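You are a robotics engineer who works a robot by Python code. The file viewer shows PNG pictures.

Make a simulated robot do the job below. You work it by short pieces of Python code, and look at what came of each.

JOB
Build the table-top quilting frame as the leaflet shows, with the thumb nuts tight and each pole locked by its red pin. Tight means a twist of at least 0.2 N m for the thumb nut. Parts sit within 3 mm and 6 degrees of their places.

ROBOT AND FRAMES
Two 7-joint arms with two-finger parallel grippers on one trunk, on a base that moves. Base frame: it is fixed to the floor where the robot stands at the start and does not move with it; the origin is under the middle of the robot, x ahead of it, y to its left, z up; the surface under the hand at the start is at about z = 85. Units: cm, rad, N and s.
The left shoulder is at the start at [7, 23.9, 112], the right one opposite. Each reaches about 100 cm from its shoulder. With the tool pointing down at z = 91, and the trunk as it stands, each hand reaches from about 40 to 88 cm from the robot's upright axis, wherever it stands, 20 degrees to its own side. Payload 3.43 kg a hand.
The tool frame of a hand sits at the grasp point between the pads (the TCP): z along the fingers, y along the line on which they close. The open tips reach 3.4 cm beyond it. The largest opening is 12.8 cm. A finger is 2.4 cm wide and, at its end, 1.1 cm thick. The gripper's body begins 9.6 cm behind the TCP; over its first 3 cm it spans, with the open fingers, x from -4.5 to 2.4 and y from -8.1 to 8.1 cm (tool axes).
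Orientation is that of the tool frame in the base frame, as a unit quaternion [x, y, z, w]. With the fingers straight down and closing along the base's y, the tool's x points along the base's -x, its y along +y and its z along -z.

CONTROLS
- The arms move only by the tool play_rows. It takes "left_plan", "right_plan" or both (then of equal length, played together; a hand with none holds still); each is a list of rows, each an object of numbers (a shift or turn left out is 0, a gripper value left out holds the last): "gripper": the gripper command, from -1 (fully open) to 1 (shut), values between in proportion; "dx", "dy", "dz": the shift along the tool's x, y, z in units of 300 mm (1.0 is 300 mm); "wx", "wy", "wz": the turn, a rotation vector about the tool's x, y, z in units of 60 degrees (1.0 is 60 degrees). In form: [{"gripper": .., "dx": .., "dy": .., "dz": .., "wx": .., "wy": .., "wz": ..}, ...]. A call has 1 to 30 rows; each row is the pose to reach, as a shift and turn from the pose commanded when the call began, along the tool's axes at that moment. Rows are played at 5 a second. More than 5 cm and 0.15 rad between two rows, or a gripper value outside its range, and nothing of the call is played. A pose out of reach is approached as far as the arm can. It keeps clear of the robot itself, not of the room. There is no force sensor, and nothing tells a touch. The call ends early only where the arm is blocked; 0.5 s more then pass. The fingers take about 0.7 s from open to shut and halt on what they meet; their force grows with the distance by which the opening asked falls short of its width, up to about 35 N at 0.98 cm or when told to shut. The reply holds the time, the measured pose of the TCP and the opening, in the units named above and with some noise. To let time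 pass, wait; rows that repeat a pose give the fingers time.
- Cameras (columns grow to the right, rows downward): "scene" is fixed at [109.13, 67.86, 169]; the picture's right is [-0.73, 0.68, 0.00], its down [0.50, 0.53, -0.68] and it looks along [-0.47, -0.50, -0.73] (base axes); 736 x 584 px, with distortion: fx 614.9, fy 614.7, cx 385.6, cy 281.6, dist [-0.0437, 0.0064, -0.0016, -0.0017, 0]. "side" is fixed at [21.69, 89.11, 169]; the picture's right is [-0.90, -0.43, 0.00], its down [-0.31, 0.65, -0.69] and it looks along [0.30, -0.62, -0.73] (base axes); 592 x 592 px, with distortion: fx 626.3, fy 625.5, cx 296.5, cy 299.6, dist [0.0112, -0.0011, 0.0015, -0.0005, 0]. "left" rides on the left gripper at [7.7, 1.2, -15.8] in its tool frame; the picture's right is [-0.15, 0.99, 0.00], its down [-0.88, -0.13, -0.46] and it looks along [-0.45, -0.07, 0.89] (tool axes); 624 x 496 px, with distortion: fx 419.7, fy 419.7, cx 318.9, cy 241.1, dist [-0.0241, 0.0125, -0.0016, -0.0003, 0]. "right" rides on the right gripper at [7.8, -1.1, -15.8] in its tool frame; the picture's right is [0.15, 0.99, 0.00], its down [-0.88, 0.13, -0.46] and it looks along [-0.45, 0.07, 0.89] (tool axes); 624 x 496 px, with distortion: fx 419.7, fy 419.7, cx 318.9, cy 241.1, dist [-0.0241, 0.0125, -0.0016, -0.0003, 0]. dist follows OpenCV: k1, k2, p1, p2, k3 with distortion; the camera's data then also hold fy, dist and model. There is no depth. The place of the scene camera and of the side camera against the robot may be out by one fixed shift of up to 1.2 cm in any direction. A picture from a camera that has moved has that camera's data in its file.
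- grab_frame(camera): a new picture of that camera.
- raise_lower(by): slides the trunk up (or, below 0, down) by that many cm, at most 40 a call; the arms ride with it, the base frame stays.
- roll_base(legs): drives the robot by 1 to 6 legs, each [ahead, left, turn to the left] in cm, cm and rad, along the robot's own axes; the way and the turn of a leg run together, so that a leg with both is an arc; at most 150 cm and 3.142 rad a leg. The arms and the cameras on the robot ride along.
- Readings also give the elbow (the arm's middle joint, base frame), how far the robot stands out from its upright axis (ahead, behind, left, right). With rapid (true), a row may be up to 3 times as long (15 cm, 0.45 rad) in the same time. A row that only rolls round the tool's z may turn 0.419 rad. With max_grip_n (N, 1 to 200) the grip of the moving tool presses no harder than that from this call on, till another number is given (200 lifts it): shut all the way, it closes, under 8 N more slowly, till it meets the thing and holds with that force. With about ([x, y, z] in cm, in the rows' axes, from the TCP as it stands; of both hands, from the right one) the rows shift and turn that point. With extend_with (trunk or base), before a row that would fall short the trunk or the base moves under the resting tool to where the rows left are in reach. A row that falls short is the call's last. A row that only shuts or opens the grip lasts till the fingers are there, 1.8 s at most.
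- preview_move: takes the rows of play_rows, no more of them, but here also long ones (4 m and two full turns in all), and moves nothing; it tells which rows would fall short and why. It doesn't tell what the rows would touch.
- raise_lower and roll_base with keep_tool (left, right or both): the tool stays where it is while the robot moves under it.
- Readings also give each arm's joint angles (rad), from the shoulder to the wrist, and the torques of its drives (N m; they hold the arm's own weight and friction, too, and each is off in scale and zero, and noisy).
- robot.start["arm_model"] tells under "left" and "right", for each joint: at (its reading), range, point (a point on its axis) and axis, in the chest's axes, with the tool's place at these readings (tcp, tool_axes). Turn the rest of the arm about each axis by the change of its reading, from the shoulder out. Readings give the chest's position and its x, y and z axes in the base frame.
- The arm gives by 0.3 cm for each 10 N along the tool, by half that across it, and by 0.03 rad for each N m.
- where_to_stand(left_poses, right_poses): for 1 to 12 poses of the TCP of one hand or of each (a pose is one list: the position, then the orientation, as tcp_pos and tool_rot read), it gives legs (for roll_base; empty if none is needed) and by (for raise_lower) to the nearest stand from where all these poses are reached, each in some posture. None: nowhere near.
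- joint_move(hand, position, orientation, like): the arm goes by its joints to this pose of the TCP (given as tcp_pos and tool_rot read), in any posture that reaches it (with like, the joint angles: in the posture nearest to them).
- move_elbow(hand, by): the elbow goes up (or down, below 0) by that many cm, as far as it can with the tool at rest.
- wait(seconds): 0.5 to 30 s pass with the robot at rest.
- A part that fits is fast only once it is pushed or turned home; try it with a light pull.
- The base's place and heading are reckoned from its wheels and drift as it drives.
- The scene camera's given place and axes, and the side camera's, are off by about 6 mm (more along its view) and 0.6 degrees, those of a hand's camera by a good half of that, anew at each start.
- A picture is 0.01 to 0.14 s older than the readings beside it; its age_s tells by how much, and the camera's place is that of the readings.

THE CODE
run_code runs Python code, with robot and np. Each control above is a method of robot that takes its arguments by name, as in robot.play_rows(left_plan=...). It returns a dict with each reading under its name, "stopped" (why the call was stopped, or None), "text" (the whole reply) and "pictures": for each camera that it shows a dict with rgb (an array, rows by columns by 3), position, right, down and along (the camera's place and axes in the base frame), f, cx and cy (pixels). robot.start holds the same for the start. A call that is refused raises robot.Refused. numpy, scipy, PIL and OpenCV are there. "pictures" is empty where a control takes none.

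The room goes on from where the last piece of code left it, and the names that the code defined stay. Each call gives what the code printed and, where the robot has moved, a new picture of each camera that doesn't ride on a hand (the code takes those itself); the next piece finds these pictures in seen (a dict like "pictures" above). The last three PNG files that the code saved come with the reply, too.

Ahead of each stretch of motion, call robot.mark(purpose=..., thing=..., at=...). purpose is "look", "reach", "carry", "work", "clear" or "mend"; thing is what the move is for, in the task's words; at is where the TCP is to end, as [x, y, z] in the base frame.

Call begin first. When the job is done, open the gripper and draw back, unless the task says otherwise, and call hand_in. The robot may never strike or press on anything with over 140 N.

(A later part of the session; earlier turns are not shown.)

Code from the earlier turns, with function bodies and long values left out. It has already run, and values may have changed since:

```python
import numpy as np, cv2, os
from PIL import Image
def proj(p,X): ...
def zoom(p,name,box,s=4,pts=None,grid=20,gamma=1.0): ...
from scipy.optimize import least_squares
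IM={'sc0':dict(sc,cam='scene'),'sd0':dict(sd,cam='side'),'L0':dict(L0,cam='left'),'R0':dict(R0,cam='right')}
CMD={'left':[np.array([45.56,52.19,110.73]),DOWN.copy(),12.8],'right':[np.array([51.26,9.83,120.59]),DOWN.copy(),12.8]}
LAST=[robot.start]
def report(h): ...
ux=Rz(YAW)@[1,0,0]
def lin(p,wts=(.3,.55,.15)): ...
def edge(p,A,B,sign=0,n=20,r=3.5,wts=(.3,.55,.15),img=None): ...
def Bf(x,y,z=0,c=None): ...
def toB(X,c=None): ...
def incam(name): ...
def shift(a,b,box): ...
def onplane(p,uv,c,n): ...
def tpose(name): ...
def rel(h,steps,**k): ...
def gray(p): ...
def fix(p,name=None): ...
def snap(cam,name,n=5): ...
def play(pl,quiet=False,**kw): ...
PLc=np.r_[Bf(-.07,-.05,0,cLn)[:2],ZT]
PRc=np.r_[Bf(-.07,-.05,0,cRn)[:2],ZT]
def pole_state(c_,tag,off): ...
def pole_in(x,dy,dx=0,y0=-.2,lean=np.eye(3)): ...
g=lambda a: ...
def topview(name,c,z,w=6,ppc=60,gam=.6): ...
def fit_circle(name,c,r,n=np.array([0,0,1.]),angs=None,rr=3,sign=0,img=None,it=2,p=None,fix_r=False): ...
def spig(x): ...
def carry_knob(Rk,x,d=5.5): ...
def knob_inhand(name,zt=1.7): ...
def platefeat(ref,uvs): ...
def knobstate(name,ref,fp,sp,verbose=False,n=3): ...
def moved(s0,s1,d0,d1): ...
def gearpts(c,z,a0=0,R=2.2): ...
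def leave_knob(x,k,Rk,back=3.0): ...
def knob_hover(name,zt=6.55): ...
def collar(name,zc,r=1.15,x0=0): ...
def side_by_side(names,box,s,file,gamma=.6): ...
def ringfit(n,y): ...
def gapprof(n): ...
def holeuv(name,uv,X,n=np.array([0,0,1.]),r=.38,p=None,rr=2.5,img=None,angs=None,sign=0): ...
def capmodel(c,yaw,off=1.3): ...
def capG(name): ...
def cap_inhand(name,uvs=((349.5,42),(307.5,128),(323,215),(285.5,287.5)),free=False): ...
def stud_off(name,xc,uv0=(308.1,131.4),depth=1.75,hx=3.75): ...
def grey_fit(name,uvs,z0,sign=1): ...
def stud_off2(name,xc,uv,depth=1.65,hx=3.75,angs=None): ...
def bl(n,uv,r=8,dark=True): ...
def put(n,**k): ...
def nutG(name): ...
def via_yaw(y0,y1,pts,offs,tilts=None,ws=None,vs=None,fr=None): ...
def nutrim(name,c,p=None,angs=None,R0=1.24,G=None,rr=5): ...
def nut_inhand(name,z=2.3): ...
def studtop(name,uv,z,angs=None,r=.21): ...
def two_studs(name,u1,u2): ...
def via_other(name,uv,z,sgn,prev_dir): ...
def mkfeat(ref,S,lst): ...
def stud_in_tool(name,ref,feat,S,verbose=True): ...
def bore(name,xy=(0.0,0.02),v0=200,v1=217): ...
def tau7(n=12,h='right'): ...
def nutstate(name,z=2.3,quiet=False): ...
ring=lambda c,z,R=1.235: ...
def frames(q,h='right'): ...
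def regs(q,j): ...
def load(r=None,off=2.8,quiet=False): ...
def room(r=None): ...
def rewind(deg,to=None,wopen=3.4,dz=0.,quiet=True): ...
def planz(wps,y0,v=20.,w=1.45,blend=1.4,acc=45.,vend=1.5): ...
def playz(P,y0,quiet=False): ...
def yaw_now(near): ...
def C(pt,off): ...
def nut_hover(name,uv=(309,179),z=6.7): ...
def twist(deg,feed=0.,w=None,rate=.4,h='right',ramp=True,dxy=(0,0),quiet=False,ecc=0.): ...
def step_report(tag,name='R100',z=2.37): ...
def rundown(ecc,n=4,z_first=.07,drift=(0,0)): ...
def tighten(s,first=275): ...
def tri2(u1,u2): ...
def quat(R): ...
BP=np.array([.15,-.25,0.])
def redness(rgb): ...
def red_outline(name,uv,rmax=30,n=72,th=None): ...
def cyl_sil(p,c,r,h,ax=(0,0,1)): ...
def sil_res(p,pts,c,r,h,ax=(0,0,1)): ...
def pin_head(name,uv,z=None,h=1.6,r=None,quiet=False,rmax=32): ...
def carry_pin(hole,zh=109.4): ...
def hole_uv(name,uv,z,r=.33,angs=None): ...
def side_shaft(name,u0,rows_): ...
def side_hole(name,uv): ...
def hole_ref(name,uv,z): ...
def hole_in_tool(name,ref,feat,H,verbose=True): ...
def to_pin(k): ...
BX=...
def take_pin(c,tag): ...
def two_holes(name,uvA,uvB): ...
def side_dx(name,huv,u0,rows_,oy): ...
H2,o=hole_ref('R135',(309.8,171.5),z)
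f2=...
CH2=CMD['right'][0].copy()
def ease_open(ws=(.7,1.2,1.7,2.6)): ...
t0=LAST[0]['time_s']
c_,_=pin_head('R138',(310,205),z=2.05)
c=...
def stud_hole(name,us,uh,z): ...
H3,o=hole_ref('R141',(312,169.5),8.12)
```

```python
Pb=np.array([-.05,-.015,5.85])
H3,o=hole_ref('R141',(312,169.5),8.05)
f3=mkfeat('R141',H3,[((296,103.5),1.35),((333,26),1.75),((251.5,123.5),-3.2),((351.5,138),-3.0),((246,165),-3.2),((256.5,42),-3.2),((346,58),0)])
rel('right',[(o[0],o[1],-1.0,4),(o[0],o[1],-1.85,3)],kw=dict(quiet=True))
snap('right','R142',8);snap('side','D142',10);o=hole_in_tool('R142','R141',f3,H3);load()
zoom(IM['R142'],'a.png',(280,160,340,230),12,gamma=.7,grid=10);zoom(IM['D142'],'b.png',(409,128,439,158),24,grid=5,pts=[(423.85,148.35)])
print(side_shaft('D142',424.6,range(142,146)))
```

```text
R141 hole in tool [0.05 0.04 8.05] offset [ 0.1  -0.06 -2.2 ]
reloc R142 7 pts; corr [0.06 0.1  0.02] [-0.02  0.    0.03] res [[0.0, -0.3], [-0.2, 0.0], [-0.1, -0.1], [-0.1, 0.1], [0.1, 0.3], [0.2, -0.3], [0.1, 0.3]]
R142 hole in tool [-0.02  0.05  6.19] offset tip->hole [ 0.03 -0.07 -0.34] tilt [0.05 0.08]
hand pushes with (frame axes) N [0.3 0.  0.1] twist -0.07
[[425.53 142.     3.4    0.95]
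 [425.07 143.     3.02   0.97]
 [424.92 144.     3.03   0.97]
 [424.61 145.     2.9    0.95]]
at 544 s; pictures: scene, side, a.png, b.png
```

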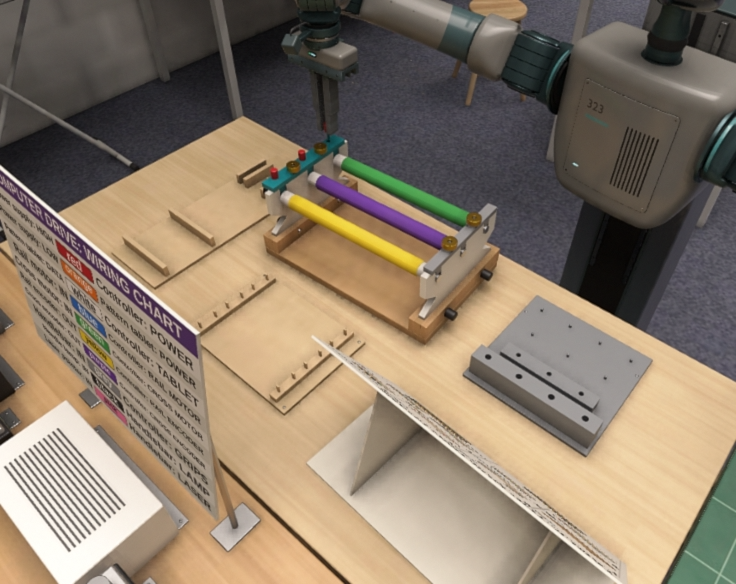

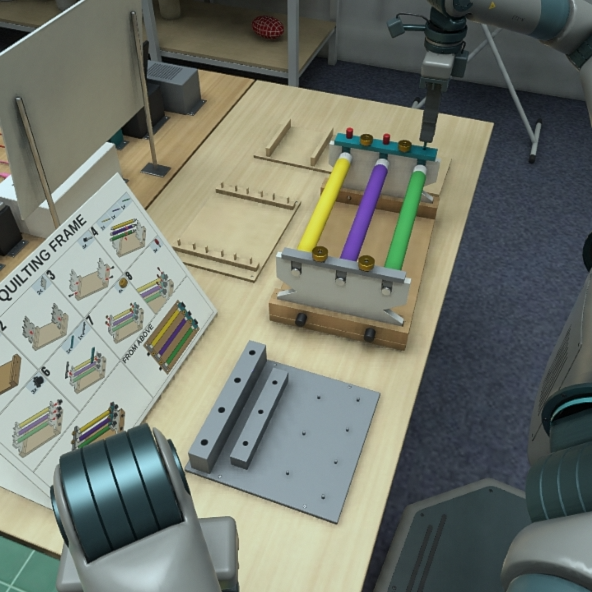

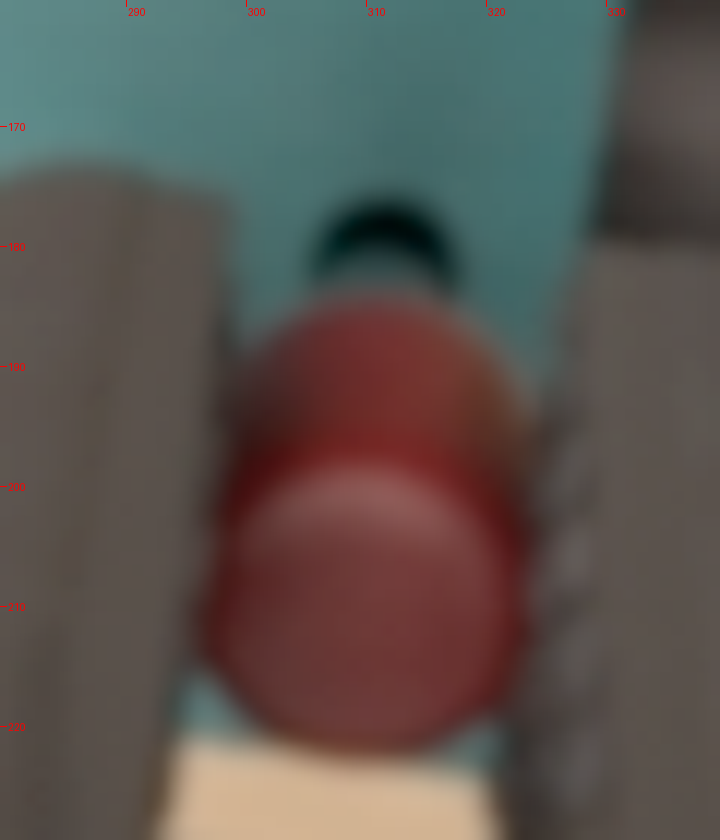

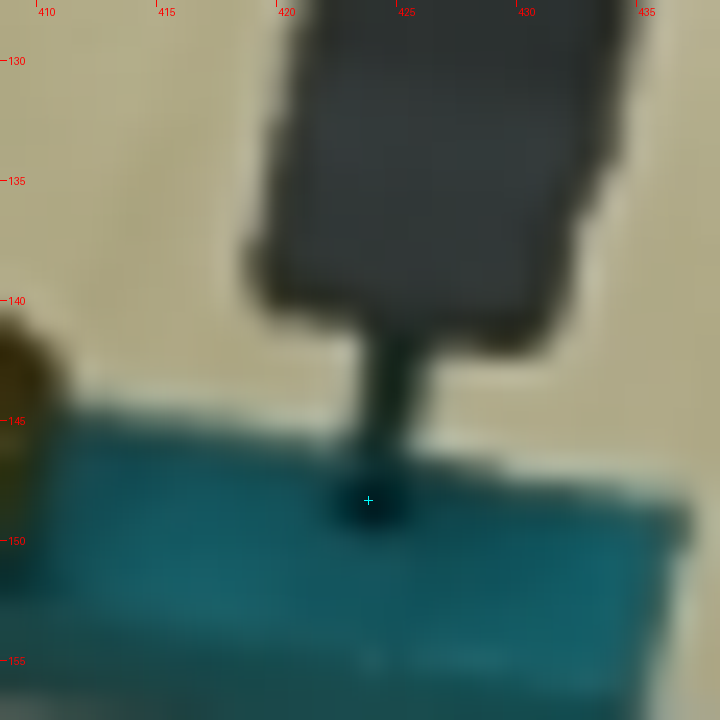

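```python
robot.mark(purpose='work',thing='red pin',at=[float(a) for a in CMD['right'][0]-[0,0,2.4]])
rel('right',[(.035,-.045,-.2,1),(.035,-.045,-.9,1.5)],kw=dict(quiet=True));f,_=load()
if f[2]>-3:
    rel('right',[(0,0,-1.52,2)],kw=dict(quiet=True));load()
snap('right','R143',6);o=hole_in_tool('R143','R141',f3,H3);report('right');print(shift('R142','R143',(300,196,320,218)))
zoom(IM['R143'],'a.png',(260,100,360,230),7,gamma=.7)
```

```text
hand pushes with (frame axes) N [ 0.2  0.2 -0.5] twist 0.03
hand pushes with (frame axes) N [ 1.1 -0.3 -0.4] twist -0.03
reloc R143 7 pts; corr [0.01 0.09 0.09] [ 0.01 -0.03  0.05] res [[-0.1, -0.8], [0.1, 0.3], [-0.4, -0.2], [0.0, 0.1], [0.2, 0.2], [0.1, -0.8], [0.0, 0.7]]
R143 hole in tool [-0.07  0.04  3.86] offset tip->hole [-0.01 -0.05  1.99] tilt [-0.09  0.01]
right t 546.8 cmd [ 45.01 -15.17 104.63] meas-cmd [0.07 0.14 0.07] rot err deg [-0.02  0.23 -0.24] w 1.27 q [ 2.01  1.3  -1.59  2.06 -1.27  1.86  0.65] tau [13.81 -8.91  8.57 -2.92 -0.3  -0.35 -0.06] elbow [20.81, -36.39, 117.74] chest [0.25, 28.0, 111.5]
(array([0.  , 0.12]), 0.991)
at 547 s; pictures: scene, side, a.png
```

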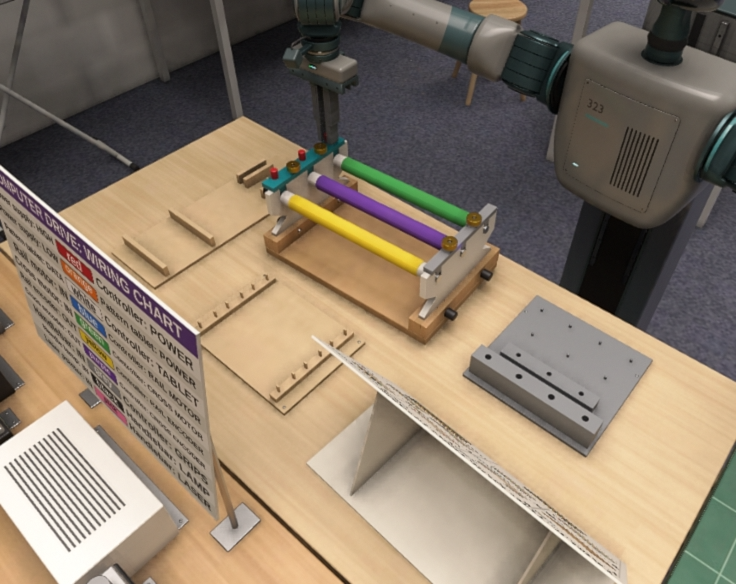

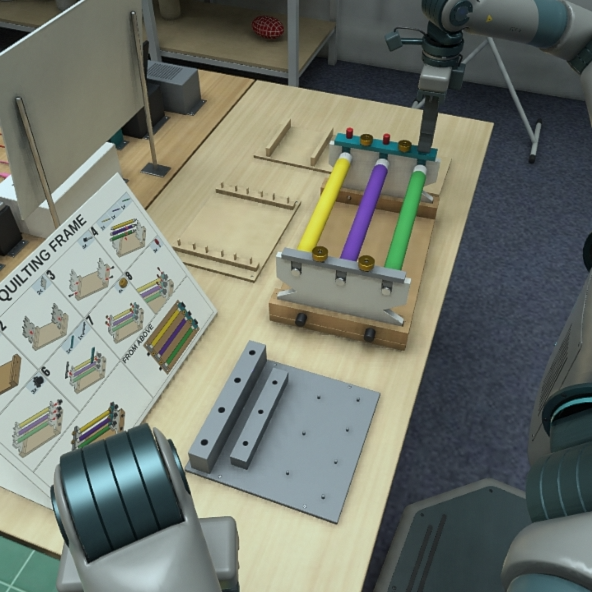

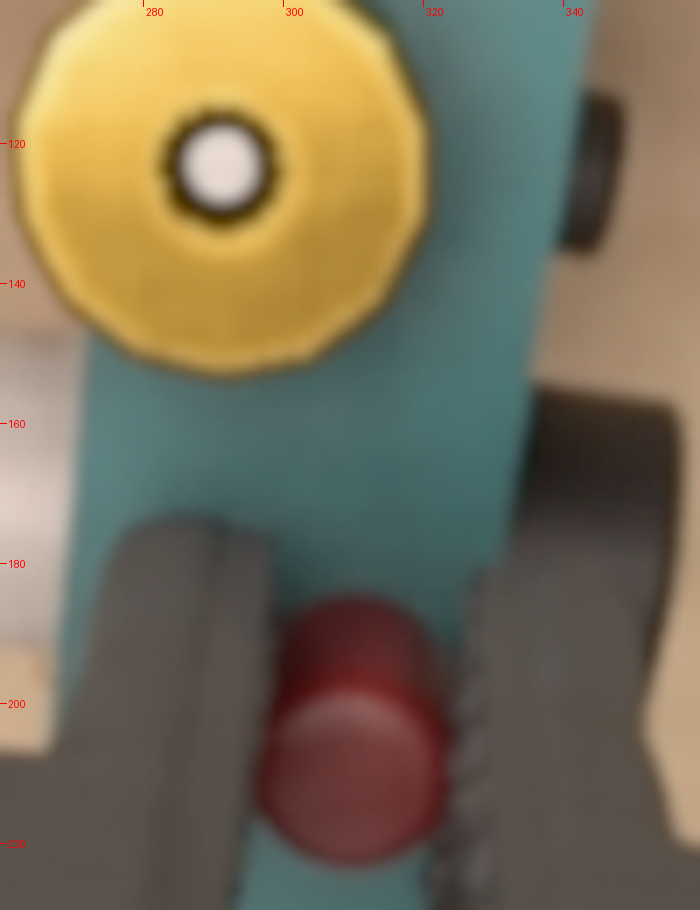

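```python
snap('scene','S143',16);snap('side','D143',16)
names=[k for k in IM if k[0]=='S']
B1=dict(Ltop=(417,272,432,298),Lfoot=(415,296,436,320),base=(405,320,440,345),Rtop=(262,192,282,216),Rfoot=(266,214,288,238))
for n in names:
    print(n,' '.join('%s %s(%.2f)'%(k,*(lambda r:(r[0].round(2).tolist(),r[1]))(shift('S143',n,v))) for k,v in B1.items()))
zoom(IM['S143'],'a.png',(400,195,510,350),7);zoom(IM['D143'],'b.png',(260,235,425,355),7)
```

```text
S60 Ltop [1.0, -0.12](0.62) Lfoot [0.12, -0.12](0.99) base [0.0, 0.0](1.00) Rtop [0.25, -0.12](0.93) Rfoot [0.25, -0.12](0.96)
S61 Ltop [1.25, 0.0](0.63) Lfoot [0.25, -0.12](0.98) base [0.0, 0.0](1.00) Rtop [0.38, -0.12](0.92) Rfoot [0.38, -0.12](0.96)
S62 Ltop [1.38, 0.0](0.62) Lfoot [0.25, -0.12](0.98) base [0.0, 0.0](0.99) Rtop [0.38, 0.0](0.92) Rfoot [0.38, -0.12](0.97)
S63 Ltop [2.5, 0.5](0.61) Lfoot [0.62, 0.0](0.97) base [0.0, 0.0](0.99) Rtop [1.0, 0.0](0.90) Rfoot [0.38, 0.0](0.96)
S64 Ltop [1.12, -0.12](0.62) Lfoot [0.12, -0.12](0.98) base [0.0, 0.0](1.00) Rtop [0.25, -0.12](0.93) Rfoot [0.25, -0.12](0.96)
S65 Ltop [3.12, 0.88](0.60) Lfoot [0.75, 0.12](0.96) base [-0.12, 0.0](1.00) Rtop [1.38, 0.12](0.88) Rfoot [0.38, 0.0](0.96)
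S66 Ltop [3.12, 1.0](0.60) Lfoot [0.75, 0.12](0.96) base [-0.12, 0.0](0.99) Rtop [1.38, 0.12](0.87) Rfoot [0.38, 0.0](0.95)
S67 Ltop [1.0, -0.25](0.62) Lfoot [0.12, -0.25](0.99) base [0.0, 0.0](1.00) Rtop [0.12, -0.12](0.92) Rfoot [0.25, -0.12](0.97)
S68 Ltop [1.12, 0.12](0.67) Lfoot [0.25, -0.25](0.96) base [0.12, 0.0](0.98) Rtop [0.25, -0.12](0.92) Rfoot [0.25, -0.12](0.97)
S69 Ltop [2.62, 0.62](0.60) Lfoot [0.62, 0.0](0.97) base [0.0, 0.0](0.99) Rtop [1.0, 0.12](0.88) Rfoot [0.38, -0.12](0.98)
S70 Ltop [1.5, 0.12](0.61) Lfoot [0.38, -0.12](0.98) base [0.0, 0.0](1.00) Rtop [0.38, 0.0](0.89) Rfoot [0.25, -0.12](0.98)
S71 Ltop [3.12, 0.88](0.59) Lfoot [0.75, 0.12](0.96) base [-0.12, 0.0](0.99) Rtop [1.25, 0.25](0.84) Rfoot [0.38, 0.0](0.97)
S72 Ltop [1.0, -0.12](0.63) Lfoot [0.12, -0.25](0.99) base [0.0, 0.0](1.00) Rtop [-0.12, 0.0](0.89) Rfoot [0.25, -0.25](0.98)
S73 Ltop [2.25, 0.38](0.61) Lfoot [0.5, 0.0](0.97) base [0.0, 0.0](1.00) Rtop [0.5, 0.25](0.79) Rfoot [0.25, -0.12](0.98)
S74 Ltop [3.0, 0.88](0.59) Lfoot [0.62, 0.12](0.96) base [-0.12, 0.0](0.99) Rtop [1.25, 0.38](0.74) Rfoot [0.38, 0.0](0.97)
S75 Ltop [1.0, -0.12](0.62) Lfoot [0.12, -0.12](0.99) base [0.0, 0.0](0.99) Rtop [-0.25, 0.12](0.73) Rfoot [0.25, -0.25](0.98)
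S76 Ltop [1.12, -0.12](0.62) Lfoot [0.12, -0.12](0.99) base [0.0, 0.0](0.99) Rtop [0.25, -0.12](0.93) Rfoot [0.25, -0.12](0.97)
S78 Ltop [1.0, -0.12](0.63) Lfoot [0.12, -0.12](0.99) base [-0.12, 0.0](0.99) Rtop [0.12, -0.12](0.98) Rfoot [0.12, -0.12](0.99)
S79 Ltop [1.12, -0.12](0.63) Lfoot [0.12, -0.12](0.99) base [0.0, 0.0](0.99) Rtop [0.12, -0.12](0.98) Rfoot [0.12, -0.12](0.98)
S81 Ltop [0.88, -0.12](0.99) Lfoot [0.25, -0.25](0.98) base [0.0, 0.0](0.99) Rtop [0.25, -0.12](0.98) Rfoot [0.12, -0.12](0.98)
S82 Ltop [0.75, -0.12](0.97) Lfoot [0.25, -0.25](0.96) base [0.0, 0.0](0.99) Rtop [0.12, -0.12](0.98) Rfoot [0.12, -0.12](0.97)
S83 Ltop [0.75, 0.0](0.96) Lfoot [0.12, -0.12](0.97) base [0.0, 0.0](0.99) Rtop [0.12, -0.12](0.97) Rfoot [0.25, -0.12](0.98)
S84 Ltop [0.75, 0.0](0.94) Lfoot [0.12, -0.12](0.98) base [0.0, 0.0](0.99) Rtop [0.12, -0.12](0.97) Rfoot [0.12, -0.12](0.98)
S85 Ltop [1.0, 0.12](0.94) Lfoot [0.25, -0.12](0.98) base [0.0, 0.0](0.99) Rtop [0.12, -0.12](0.97) Rfoot [0.12, -0.12](0.98)
S86 Ltop [0.88, 0.0](0.94) Lfoot [0.25, -0.12](0.98) base [0.0, 0.0](0.99) Rtop [0.12, -0.12](0.97) Rfoot [0.12, -0.12](0.98)
S87 Ltop [1.0, 0.12](0.94) Lfoot [0.38, 0.0](0.97) base [0.0, 0.0](0.99) Rtop [0.12, -0.12](0.97) Rfoot [0.25, -0.12](0.98)
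S88 Ltop [1.5, 0.38](0.94) Lfoot [0.62, 0.0](0.96) base [0.0, 0.0](0.99) Rtop [0.5, -0.12](0.97) Rfoot [0.25, -0.12](0.98)
S89 Ltop [0.5, 0.25](0.93) Lfoot [0.12, 0.12](0.97) base [0.0, 0.0](0.99) Rtop [0.12, -0.12](0.97) Rfoot [0.25, -0.12](0.98)
S93 Ltop [1.12, -0.25](0.97) Lfoot [0.5, -0.38](0.97) base [0.0, 0.0](0.99) Rtop [0.12, -0.12](0.98) Rfoot [0.25, -0.12](0.97)
S94 Ltop [1.25, 0.5](0.97) Lfoot [0.12, 0.25](0.97) base [0.0, 0.0](0.99) Rtop [0.12, -0.12](0.97) Rfoot [0.12, -0.12](0.98)
S95 Ltop [0.62, 0.25](0.99) Lfoot [0.12, 0.12](0.99) base [0.0, 0.0](1.00) Rtop [0.0, 0.12](0.96) Rfoot [0.0, 0.0](0.97)
S96 Ltop [0.5, 0.25](0.98) Lfoot [0.0, 0.12](0.98) base [0.0, 0.0](0.98) Rtop [0.0, 0.0](0.98) Rfoot [0.0, 0.0](0.98)
S118 Ltop [0.62, 0.25](0.99) Lfoot [0.12, 0.25](0.99) base [0.0, 0.0](1.00) Rtop [0.0, 0.12](0.98) Rfoot [0.0, 0.0](0.99)
S122 Ltop [0.62, 0.25](0.99) Lfoot [0.12, 0.12](0.99) base [0.0, 0.0](1.00) Rtop [0.0, 0.12](0.96) Rfoot [0.0, 0.0](0.97)
S130 Ltop [0.75, 0.38](0.99) Lfoot [0.12, 0.25](0.98) base [0.0, 0.0](1.00) Rtop [0.12, 0.25](0.95) Rfoot [0.0, 0.12](0.97)
S133 Ltop [0.0, 0.12](0.93) Lfoot [-0.12, 0.0](0.98) base [0.12, 0.0](0.98) Rtop [0.0, 0.0](0.99) Rfoot [0.0, 0.0](0.98)
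S139 Ltop [-0.12, 0.0](0.95) Lfoot [-0.12, 0.0](0.98) base [0.12, 0.12](0.98) Rtop [0.0, 0.0](0.99) Rfoot [0.0, 0.0](0.98)
S143 Ltop [0.0, 0.0](1.00) Lfoot [0.0, 0.0](1.00) base [0.0, 0.0](1.00) Rtop [0.0, 0.0](1.00) Rfoot [0.0, 0.0](1.00)
at 547 s; pictures: a.png, b.png
```

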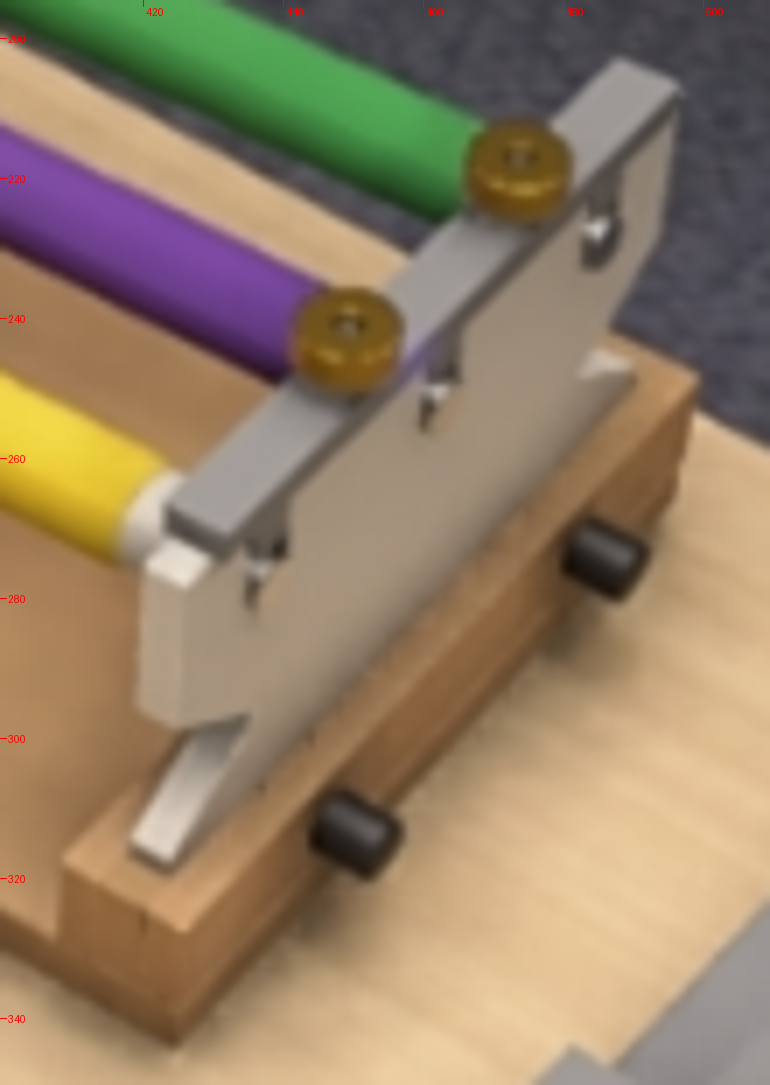

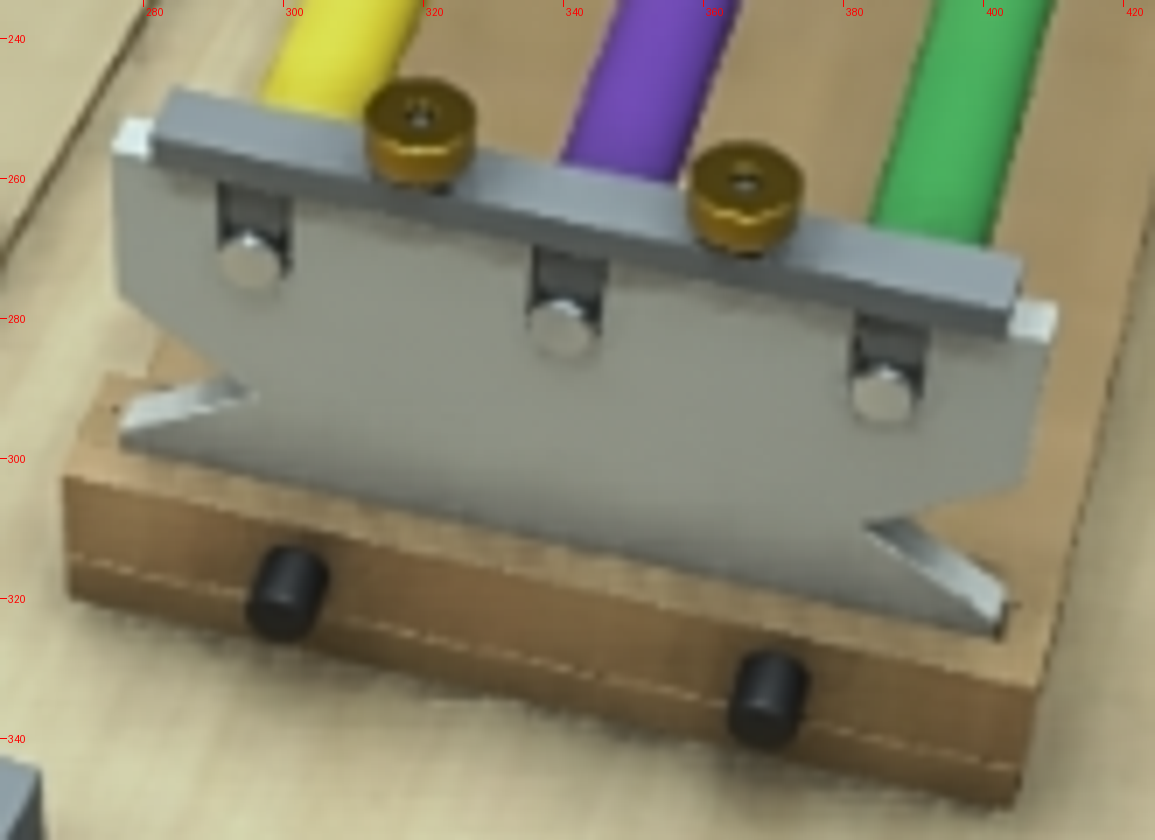

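```python
pS=fix('S143');pD=fix('D143')
def box_pts(c,hx,y0,y1,z):return np.array([Bf(x,y,z,c) for x,y in ((hx,y0),(hx,y1),(-hx,y1),(-hx,y0))])
for nm,c in (('L',PLc),('R',PRc)):
    P_=np.r_[box_pts(c,12.2,-1.8,1.8,89.85-99.8),box_pts(c,10.3,-.8 if nm=='L' else -2,.8,1.0),[Bf(3.75,0,2.3,c),Bf(-3.75,0,2.3,c)]]
    if nm=='L':
        zoom(pS,'a.png',(400,195,510,350),7,pts=proj(pS,P_));zoom(pD,'b.png',(260,235,425,355),7,pts=proj(pD,P_))
    else:
        im=Image.new('RGB',(1400,900));zoom(pS,'c.png',(255,125,365,255),6.5,pts=proj(pS,P_));im.paste(Image.open('c.png'),(0,0))
        zoom(pD,'c.png',(315,120,447,230),5.2,pts=proj(pD,P_));im.paste(Image.open('c.png'),(715,0));im.save('c.png')
```

```text
at 547 s; pictures: a.png, b.png, c.png
```

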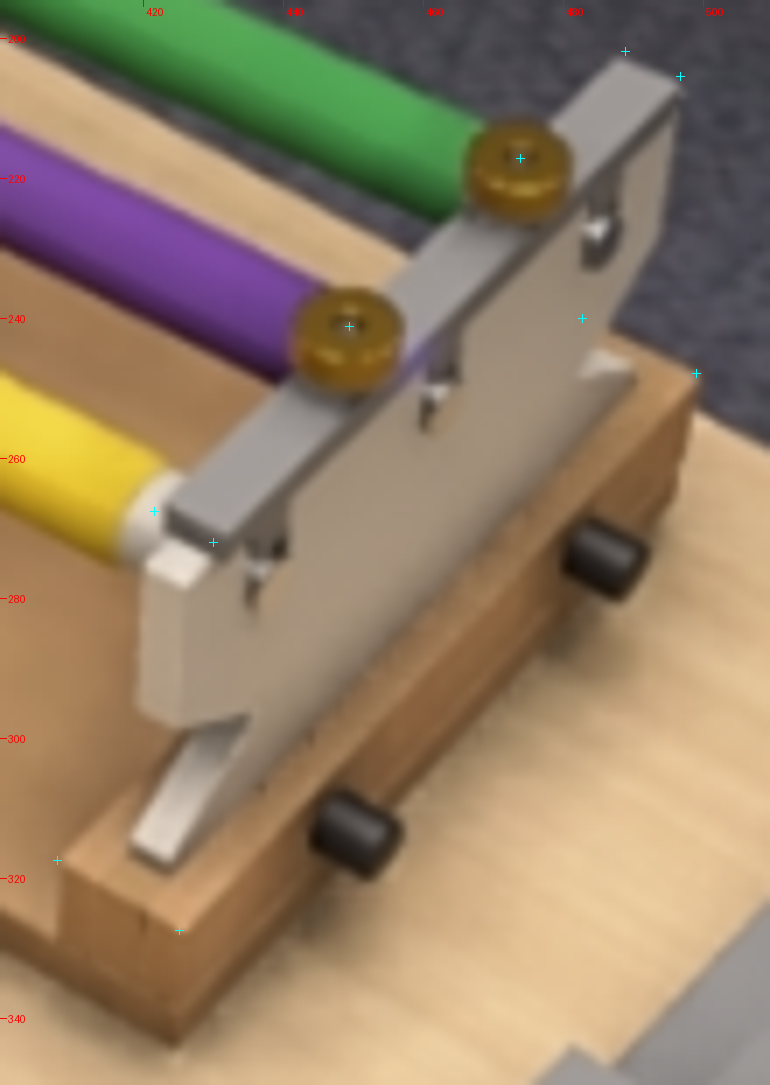

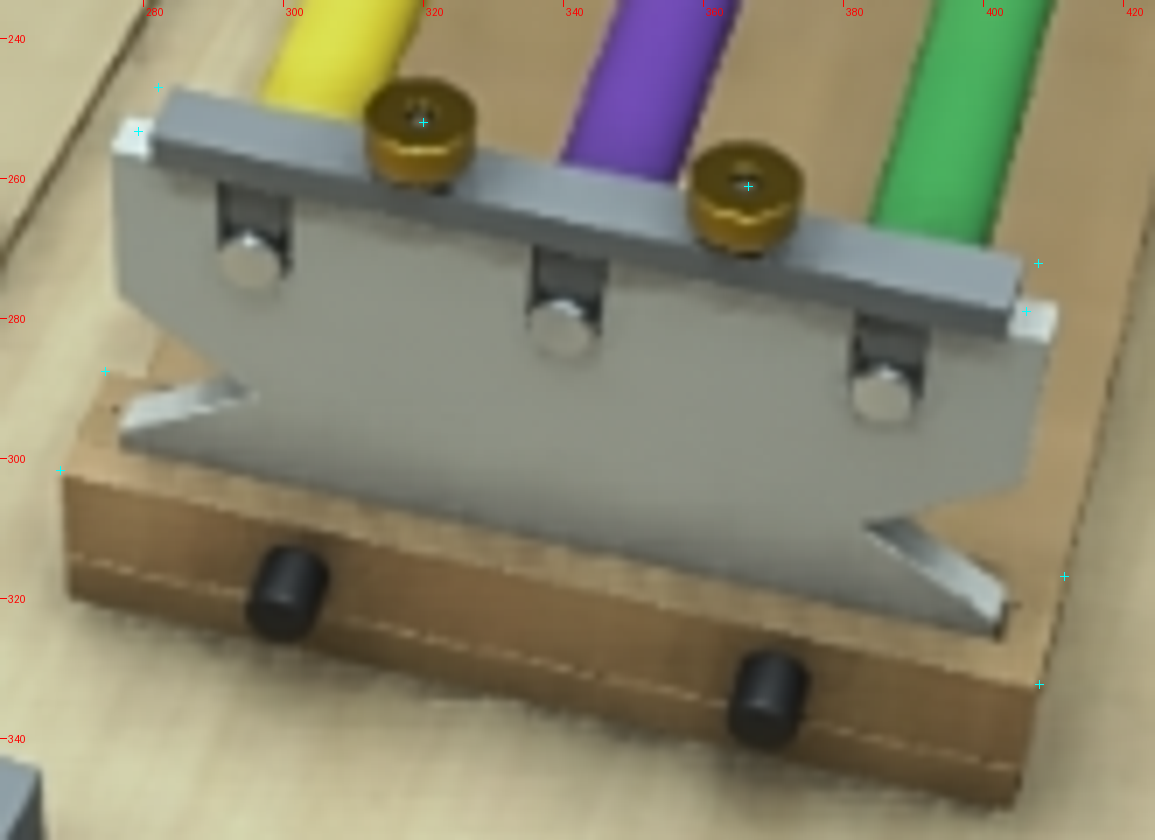

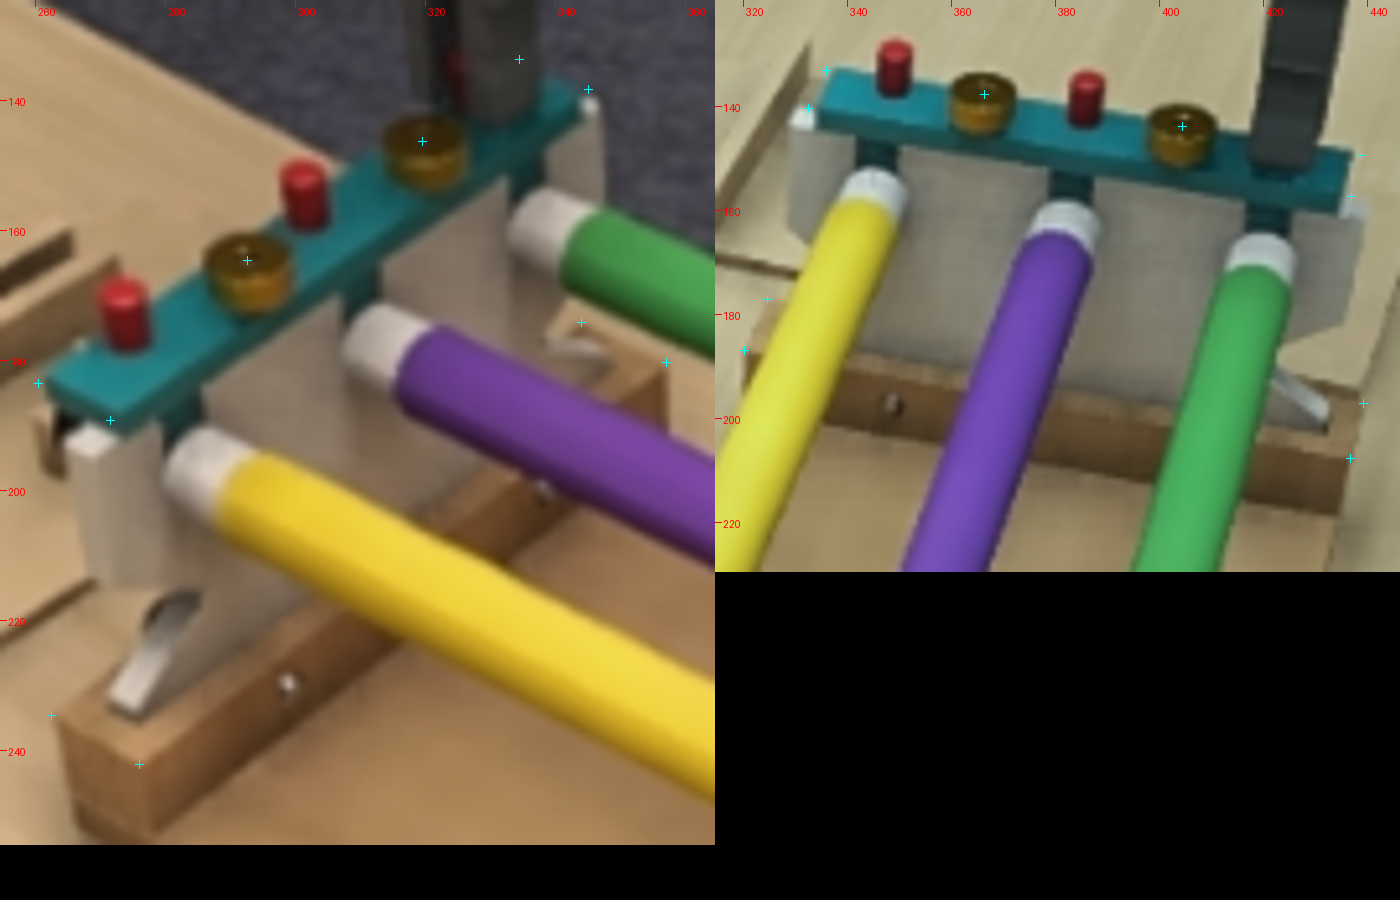

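```python
def fit_rect(c,z,hx,y0,y1,use,pS,pD,free_z=True):
    # edges: 'y1','y0' long edges, 'x+','x-' ends; use: list of (cam,edge,lo,hi)
    def seg(e,lo,hi,x):
        dx,dy,dz,hx_,hy_=x;ym=(y0+y1)/2
        if e=='y1':a,b=(lo*hx_,ym+hy_),(hi*hx_,ym+hy_)
        elif e=='y0':a,b=(lo*hx_,ym-hy_),(hi*hx_,ym-hy_)
        elif e=='x+':a,b=(hx_,ym+lo*hy_),(hx_,ym+hi*hy_)
        else:a,b=(-hx_,ym+lo*hy_),(-hx_,ym+hi*hy_)
        return [Bf(a_[0]+dx,a_[1]+dy,z+dz,c) for a_ in (a,b)]
    x=np.array([0,0,0,hx,(y1-y0)/2]);x0=x.copy()
    for it in range(2):
        E=[]
        for cam,e,lo,hi in use:
            q=pS if cam=='S' else pD;A,B=seg(e,lo,hi,x);E.append(edge(q,A,B,n=12 if e[0]=='y' else 5,r=1.6,img=lin(q)**.5))
        def f(x):
            R=[]
            for (cam,e,lo,hi),pts in zip(use,E):
                q=pS if cam=='S' else pD;U=proj(q,np.array(seg(e,lo,hi,x)));t=(U[1]-U[0])/np.linalg.norm(U[1]-U[0]);R.append((pts-U[0])@[-t[1],t[0]])
            return R
        x=least_squares(lambda x:np.r_[np.concatenate(f(x)),(x-x0)*[0,0,8,1,6]],x,loss='soft_l1',f_scale=.2).x
    print(x.round(3),[(u[0]+u[1],round(float(np.median(r)),2)) for u,r in zip(use,f(x))]);return x
ucap=[('S','y1',-.9,-.5),('S','y1',.55,.9),('S','y0',-.95,-.7),('S','y0',-.1,.1),('S','x-',-.5,.5),('S','x+',-.5,.5),('D','y1',-.9,-.55),('D','y1',.55,.9),('D','y0',-.95,-.85),('D','y0',.45,.6),('D','y0',.85,.95),('D','x+',-.5,.3),('D','x-',-.5,.3)]
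urail=[('S','y1',-.9,-.6),('S','y1',-.3,.3),('S','y1',.6,.9),('S','x+',-.7,.7),('S','x-',0,.8),('S','y0',.85,.95),('D','y1',-.9,-.6),('D','y1',-.3,.3),('D','y1',.6,.9),('D','x+',-.5,.7),('D','x-',-.5,.7)]
xr=fit_rect(PLc,89.85-99.8,12.1,-1.8,1.8,urail,pS,pD)
for s,d in (('S143','D143'),('S122','D123'),('S87','D87'),('S81','D81')):
    print(s,end=' ');xc=fit_rect(PLc,1.,9.95,-.8,.8,ucap,fix(s),fix(d));print('   cap - rail',(xc-xr)[:3])
```

```text
[ 0.01  0.11  0.01 12.18  1.86] [('Sy1', -0.01), ('Sy1', -0.01), ('Sy1', 0.09), ('Sx+', 0.0), ('Sx-', -0.0), ('Sy0', 0.01), ('Dy1', -0.01), ('Dy1', -0.01), ('Dy1', 0.09), ('Dx+', 0.0), ('Dx-', -0.01)]
S143 [0.04 0.09 0.09 9.97 0.9 ] [('Sy1', -0.21), ('Sy1', 0.04), ('Sy0', -0.01), ('Sy0', -0.01), ('Sx-', -0.1), ('Sx+', 0.1), ('Dy1', -0.0), ('Dy1', 0.15), ('Dy0', 0.09), ('Dy0', -0.16), ('Dy0', -0.01), ('Dx+', -0.08), ('Dx-', 0.02)]
   cap - rail [ 0.03 -0.01  0.07]
S122 [0.04 0.24 0.08 9.98 0.91] [('Sy1', -0.21), ('Sy1', 0.04), ('Sy0', -0.03), ('Sy0', 0.12), ('Sx-', -0.03), ('Sx+', 0.14), ('Dy1', -0.05), ('Dy1', 0.15), ('Dy0', 0.04), ('Dy0', -0.41), ('Dy0', 0.09), ('Dx+', -0.12), ('Dx-', 0.04)]
   cap - rail [0.03 0.13 0.07]
S87 [-0.04  0.13  0.07  9.99  0.93] [('Sy1', -0.05), ('Sy1', -0.15), ('Sy0', 0.01), ('Sy0', 1.16), ('Sx-', 0.01), ('Sx+', 0.06), ('Dy1', 0.13), ('Dy1', 0.03), ('Dy0', 0.09), ('Dy0', -0.41), ('Dy0', -0.16), ('Dx+', 0.01), ('Dx-', -0.03)]
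   cap - rail [-0.05  0.03  0.06]
S81 [-0.1   0.16  0.09 10.05  0.91] [('Sy1', -0.08), ('Sy1', -0.07), ('Sy0', -0.49), ('Sy0', -0.14), ('Sx-', 0.63), ('Sx+', 0.02), ('Dy1', 0.06), ('Dy1', 0.11), ('Dy0', 0.05), ('Dy0', 0.2), ('Dy0', -0.0), ('Dx+', -0.01), ('Dx-', -0.18)]
   cap - rail [-0.11  0.06  0.08]
at 547 s; pictures: none, as the robot has not moved
```

```python
im=Image.new('RGB',(1400,1400))
for i,(n,b) in enumerate([('R118',(165,28,225,88)),('R118',(325,85,385,145)),('R119',(495,175,565,245)),('D143',(285,305,315,335))]):
    zoom(IM[n],'c.png',b,700/(b[2]-b[0]),gamma=.6,grid=10);im.paste(Image.open('c.png'),(700*(i%2),700*(i//2)))
im.save('a.png')
BPg=dict(Lfar=(440,304,460,322),Lnear=(477,266,495,282),Rtip=(294,225,304,235))
for n in ('S60','S78','S96','S122'):print(n,{k:shift('S143',n,v)[0].round(2).tolist() for k,v in BPg.items()})
BPd=dict(Lfar=(292,310,309,329),Lnear=(361,325,378,344),Rtip=(344,193,354,202))
for n in ('D60','D78','D95','D123'):print(n,{k:shift('D143',n,v)[0].round(2).tolist() for k,v in BPd.items()})
print([k for k in IM if k[0] in 'RL'])
```

```text
S60 {'Lfar': [-0.12, 0.0], 'Lnear': [0.0, 0.0], 'Rtip': [0.62, -0.5]}
S78 {'Lfar': [-0.12, 0.0], 'Lnear': [0.0, 0.0], 'Rtip': [0.5, -0.5]}
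S96 {'Lfar': [0.0, 0.0], 'Lnear': [0.0, 0.0], 'Rtip': [0.0, 0.0]}
S122 {'Lfar': [0.0, 0.0], 'Lnear': [0.0, 0.0], 'Rtip': [0.0, 0.0]}
D60 {'Lfar': [0.0, 0.0], 'Lnear': [0.0, 0.0], 'Rtip': [0.38, 0.25]}
D78 {'Lfar': [-0.12, 0.0], 'Lnear': [0.0, 0.0], 'Rtip': [0.38, 0.25]}
D95 {'Lfar': [0.0, 0.0], 'Lnear': [0.0, 0.0], 'Rtip': [-0.12, 0.0]}
D123 {'Lfar': [0.0, 0.0], 'Lnear': [0.0, 0.0], 'Rtip': [0.0, 0.0]}
['L0', 'R0', 'R1', 'R2', 'L2', 'R3', 'R4', 'L4', 'R5', 'R6', 'L6', 'R7', 'R8', 'R9', 'L10', 'L11', 'L12', 'L13', 'L14', 'L15', 'L16', 'L17', 'L18', 'L19', 'L20', 'L21', 'L22', 'L23', 'L24', 'L25', 'L26', 'L27', 'R29', 'R30', 'L30', 'R31', 'R32', 'R33', 'R34', 'R36', 'R37', 'R38', 'R41', 'R42', 'R43', 'R44', 'R45', 'R46', 'R47', 'R48', 'R49', 'R50', 'R51', 'R52', 'R53', 'R54', 'R55', 'R56', 'R57', 'R58', 'R59', 'R60', 'R61', 'R62', 'R63', 'R64', 'R65', 'R66', 'R67', 'R68', 'R69', 'R70', 'R71', 'R72', 'R73', 'R74', 'R75', 'R76', 'R77', 'R78', 'R79', 'R80', 'R81', 'R82', 'R83', 'R84', 'R85', 'R86', 'R87', 'R88', 'R89', 'R90', 'R91', 'R92', 'R93', 'R94', 'R95', 'R96', 'R97', 'R98', 'R99', 'R100', 'R101', 'R102', 'R103', 'R104', 'R105', 'R106', 'R107', 'R108', 'R109', 'R110', 'R111', 'R112', 'R113', 'R114', 'R115', 'R116', 'R117', 'R118', 'R119', 'R120', 'R121', 'R122', 'R123', 'R124', 'R125', 'R126', 'R127', 'R128', 'R129', 'R130', 'R131', 'R132', 'R133', 'R134a', 'R135', 'R136', 'R137', 'R138', 'R139', 'R140a', 'R141', 'R142', 'R143']
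at 547 s; pictures: c.png, a.png
```

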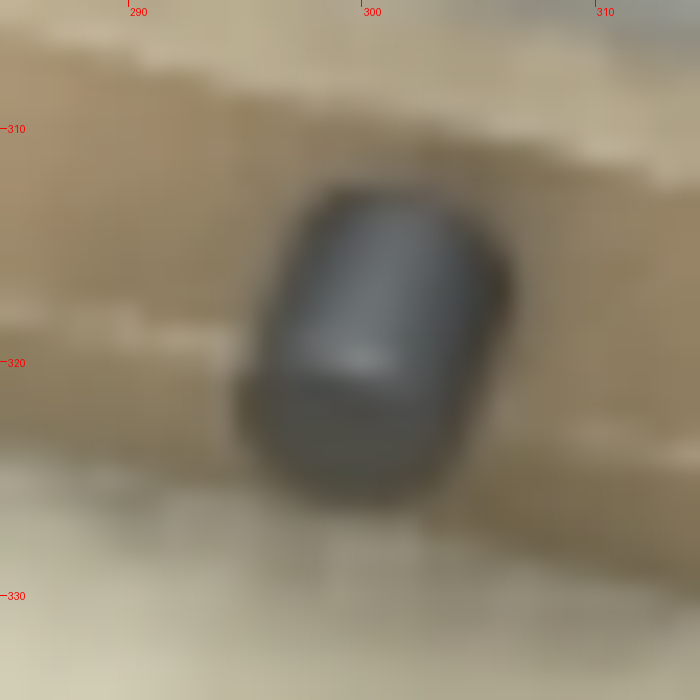

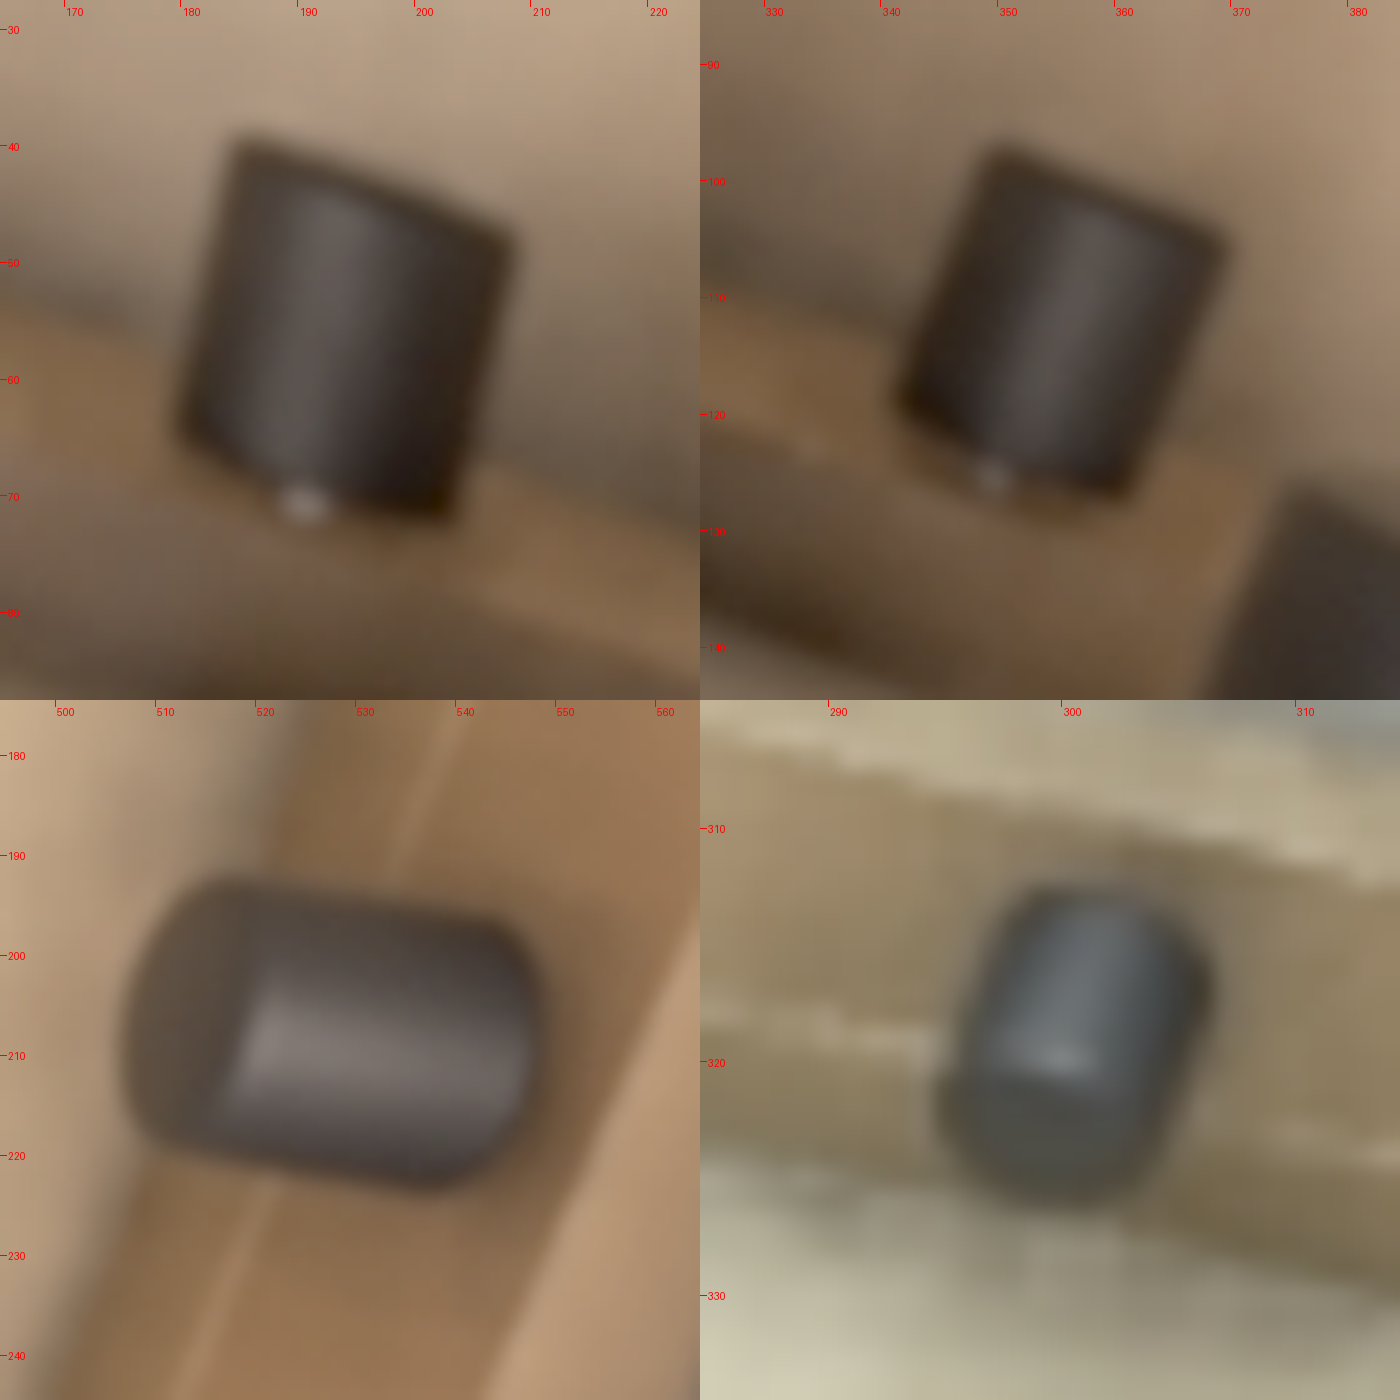

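```python
q=fix('R118');print(toB(q['position'],PRc),toB(tpose('R118')[0],PRc))
L=[]
for z in (85.3,86.4,89.85):
    L.append(proj(q,np.array([Bf(x,-1.85,z-99.8,PRc) for x in np.arange(-12,12.1,1.5)])))
zoom(q,'a.png',(140,20,400,170),5.4,gamma=.6,pts=np.concatenate(L))
pr=[k for k in globals() if 'peg' in k.lower()];print(pr)
for k in pr:
    v=globals()[k]
    if not callable(v):print(k,v if np.size(v)<30 else type(v))
```

```text
[-1.55 -7.   20.5 ] [-3.58  0.24  4.81]
['pegstate', 'pushpeg', 'carry_peg']
at 547 s; pictures: a.png
```

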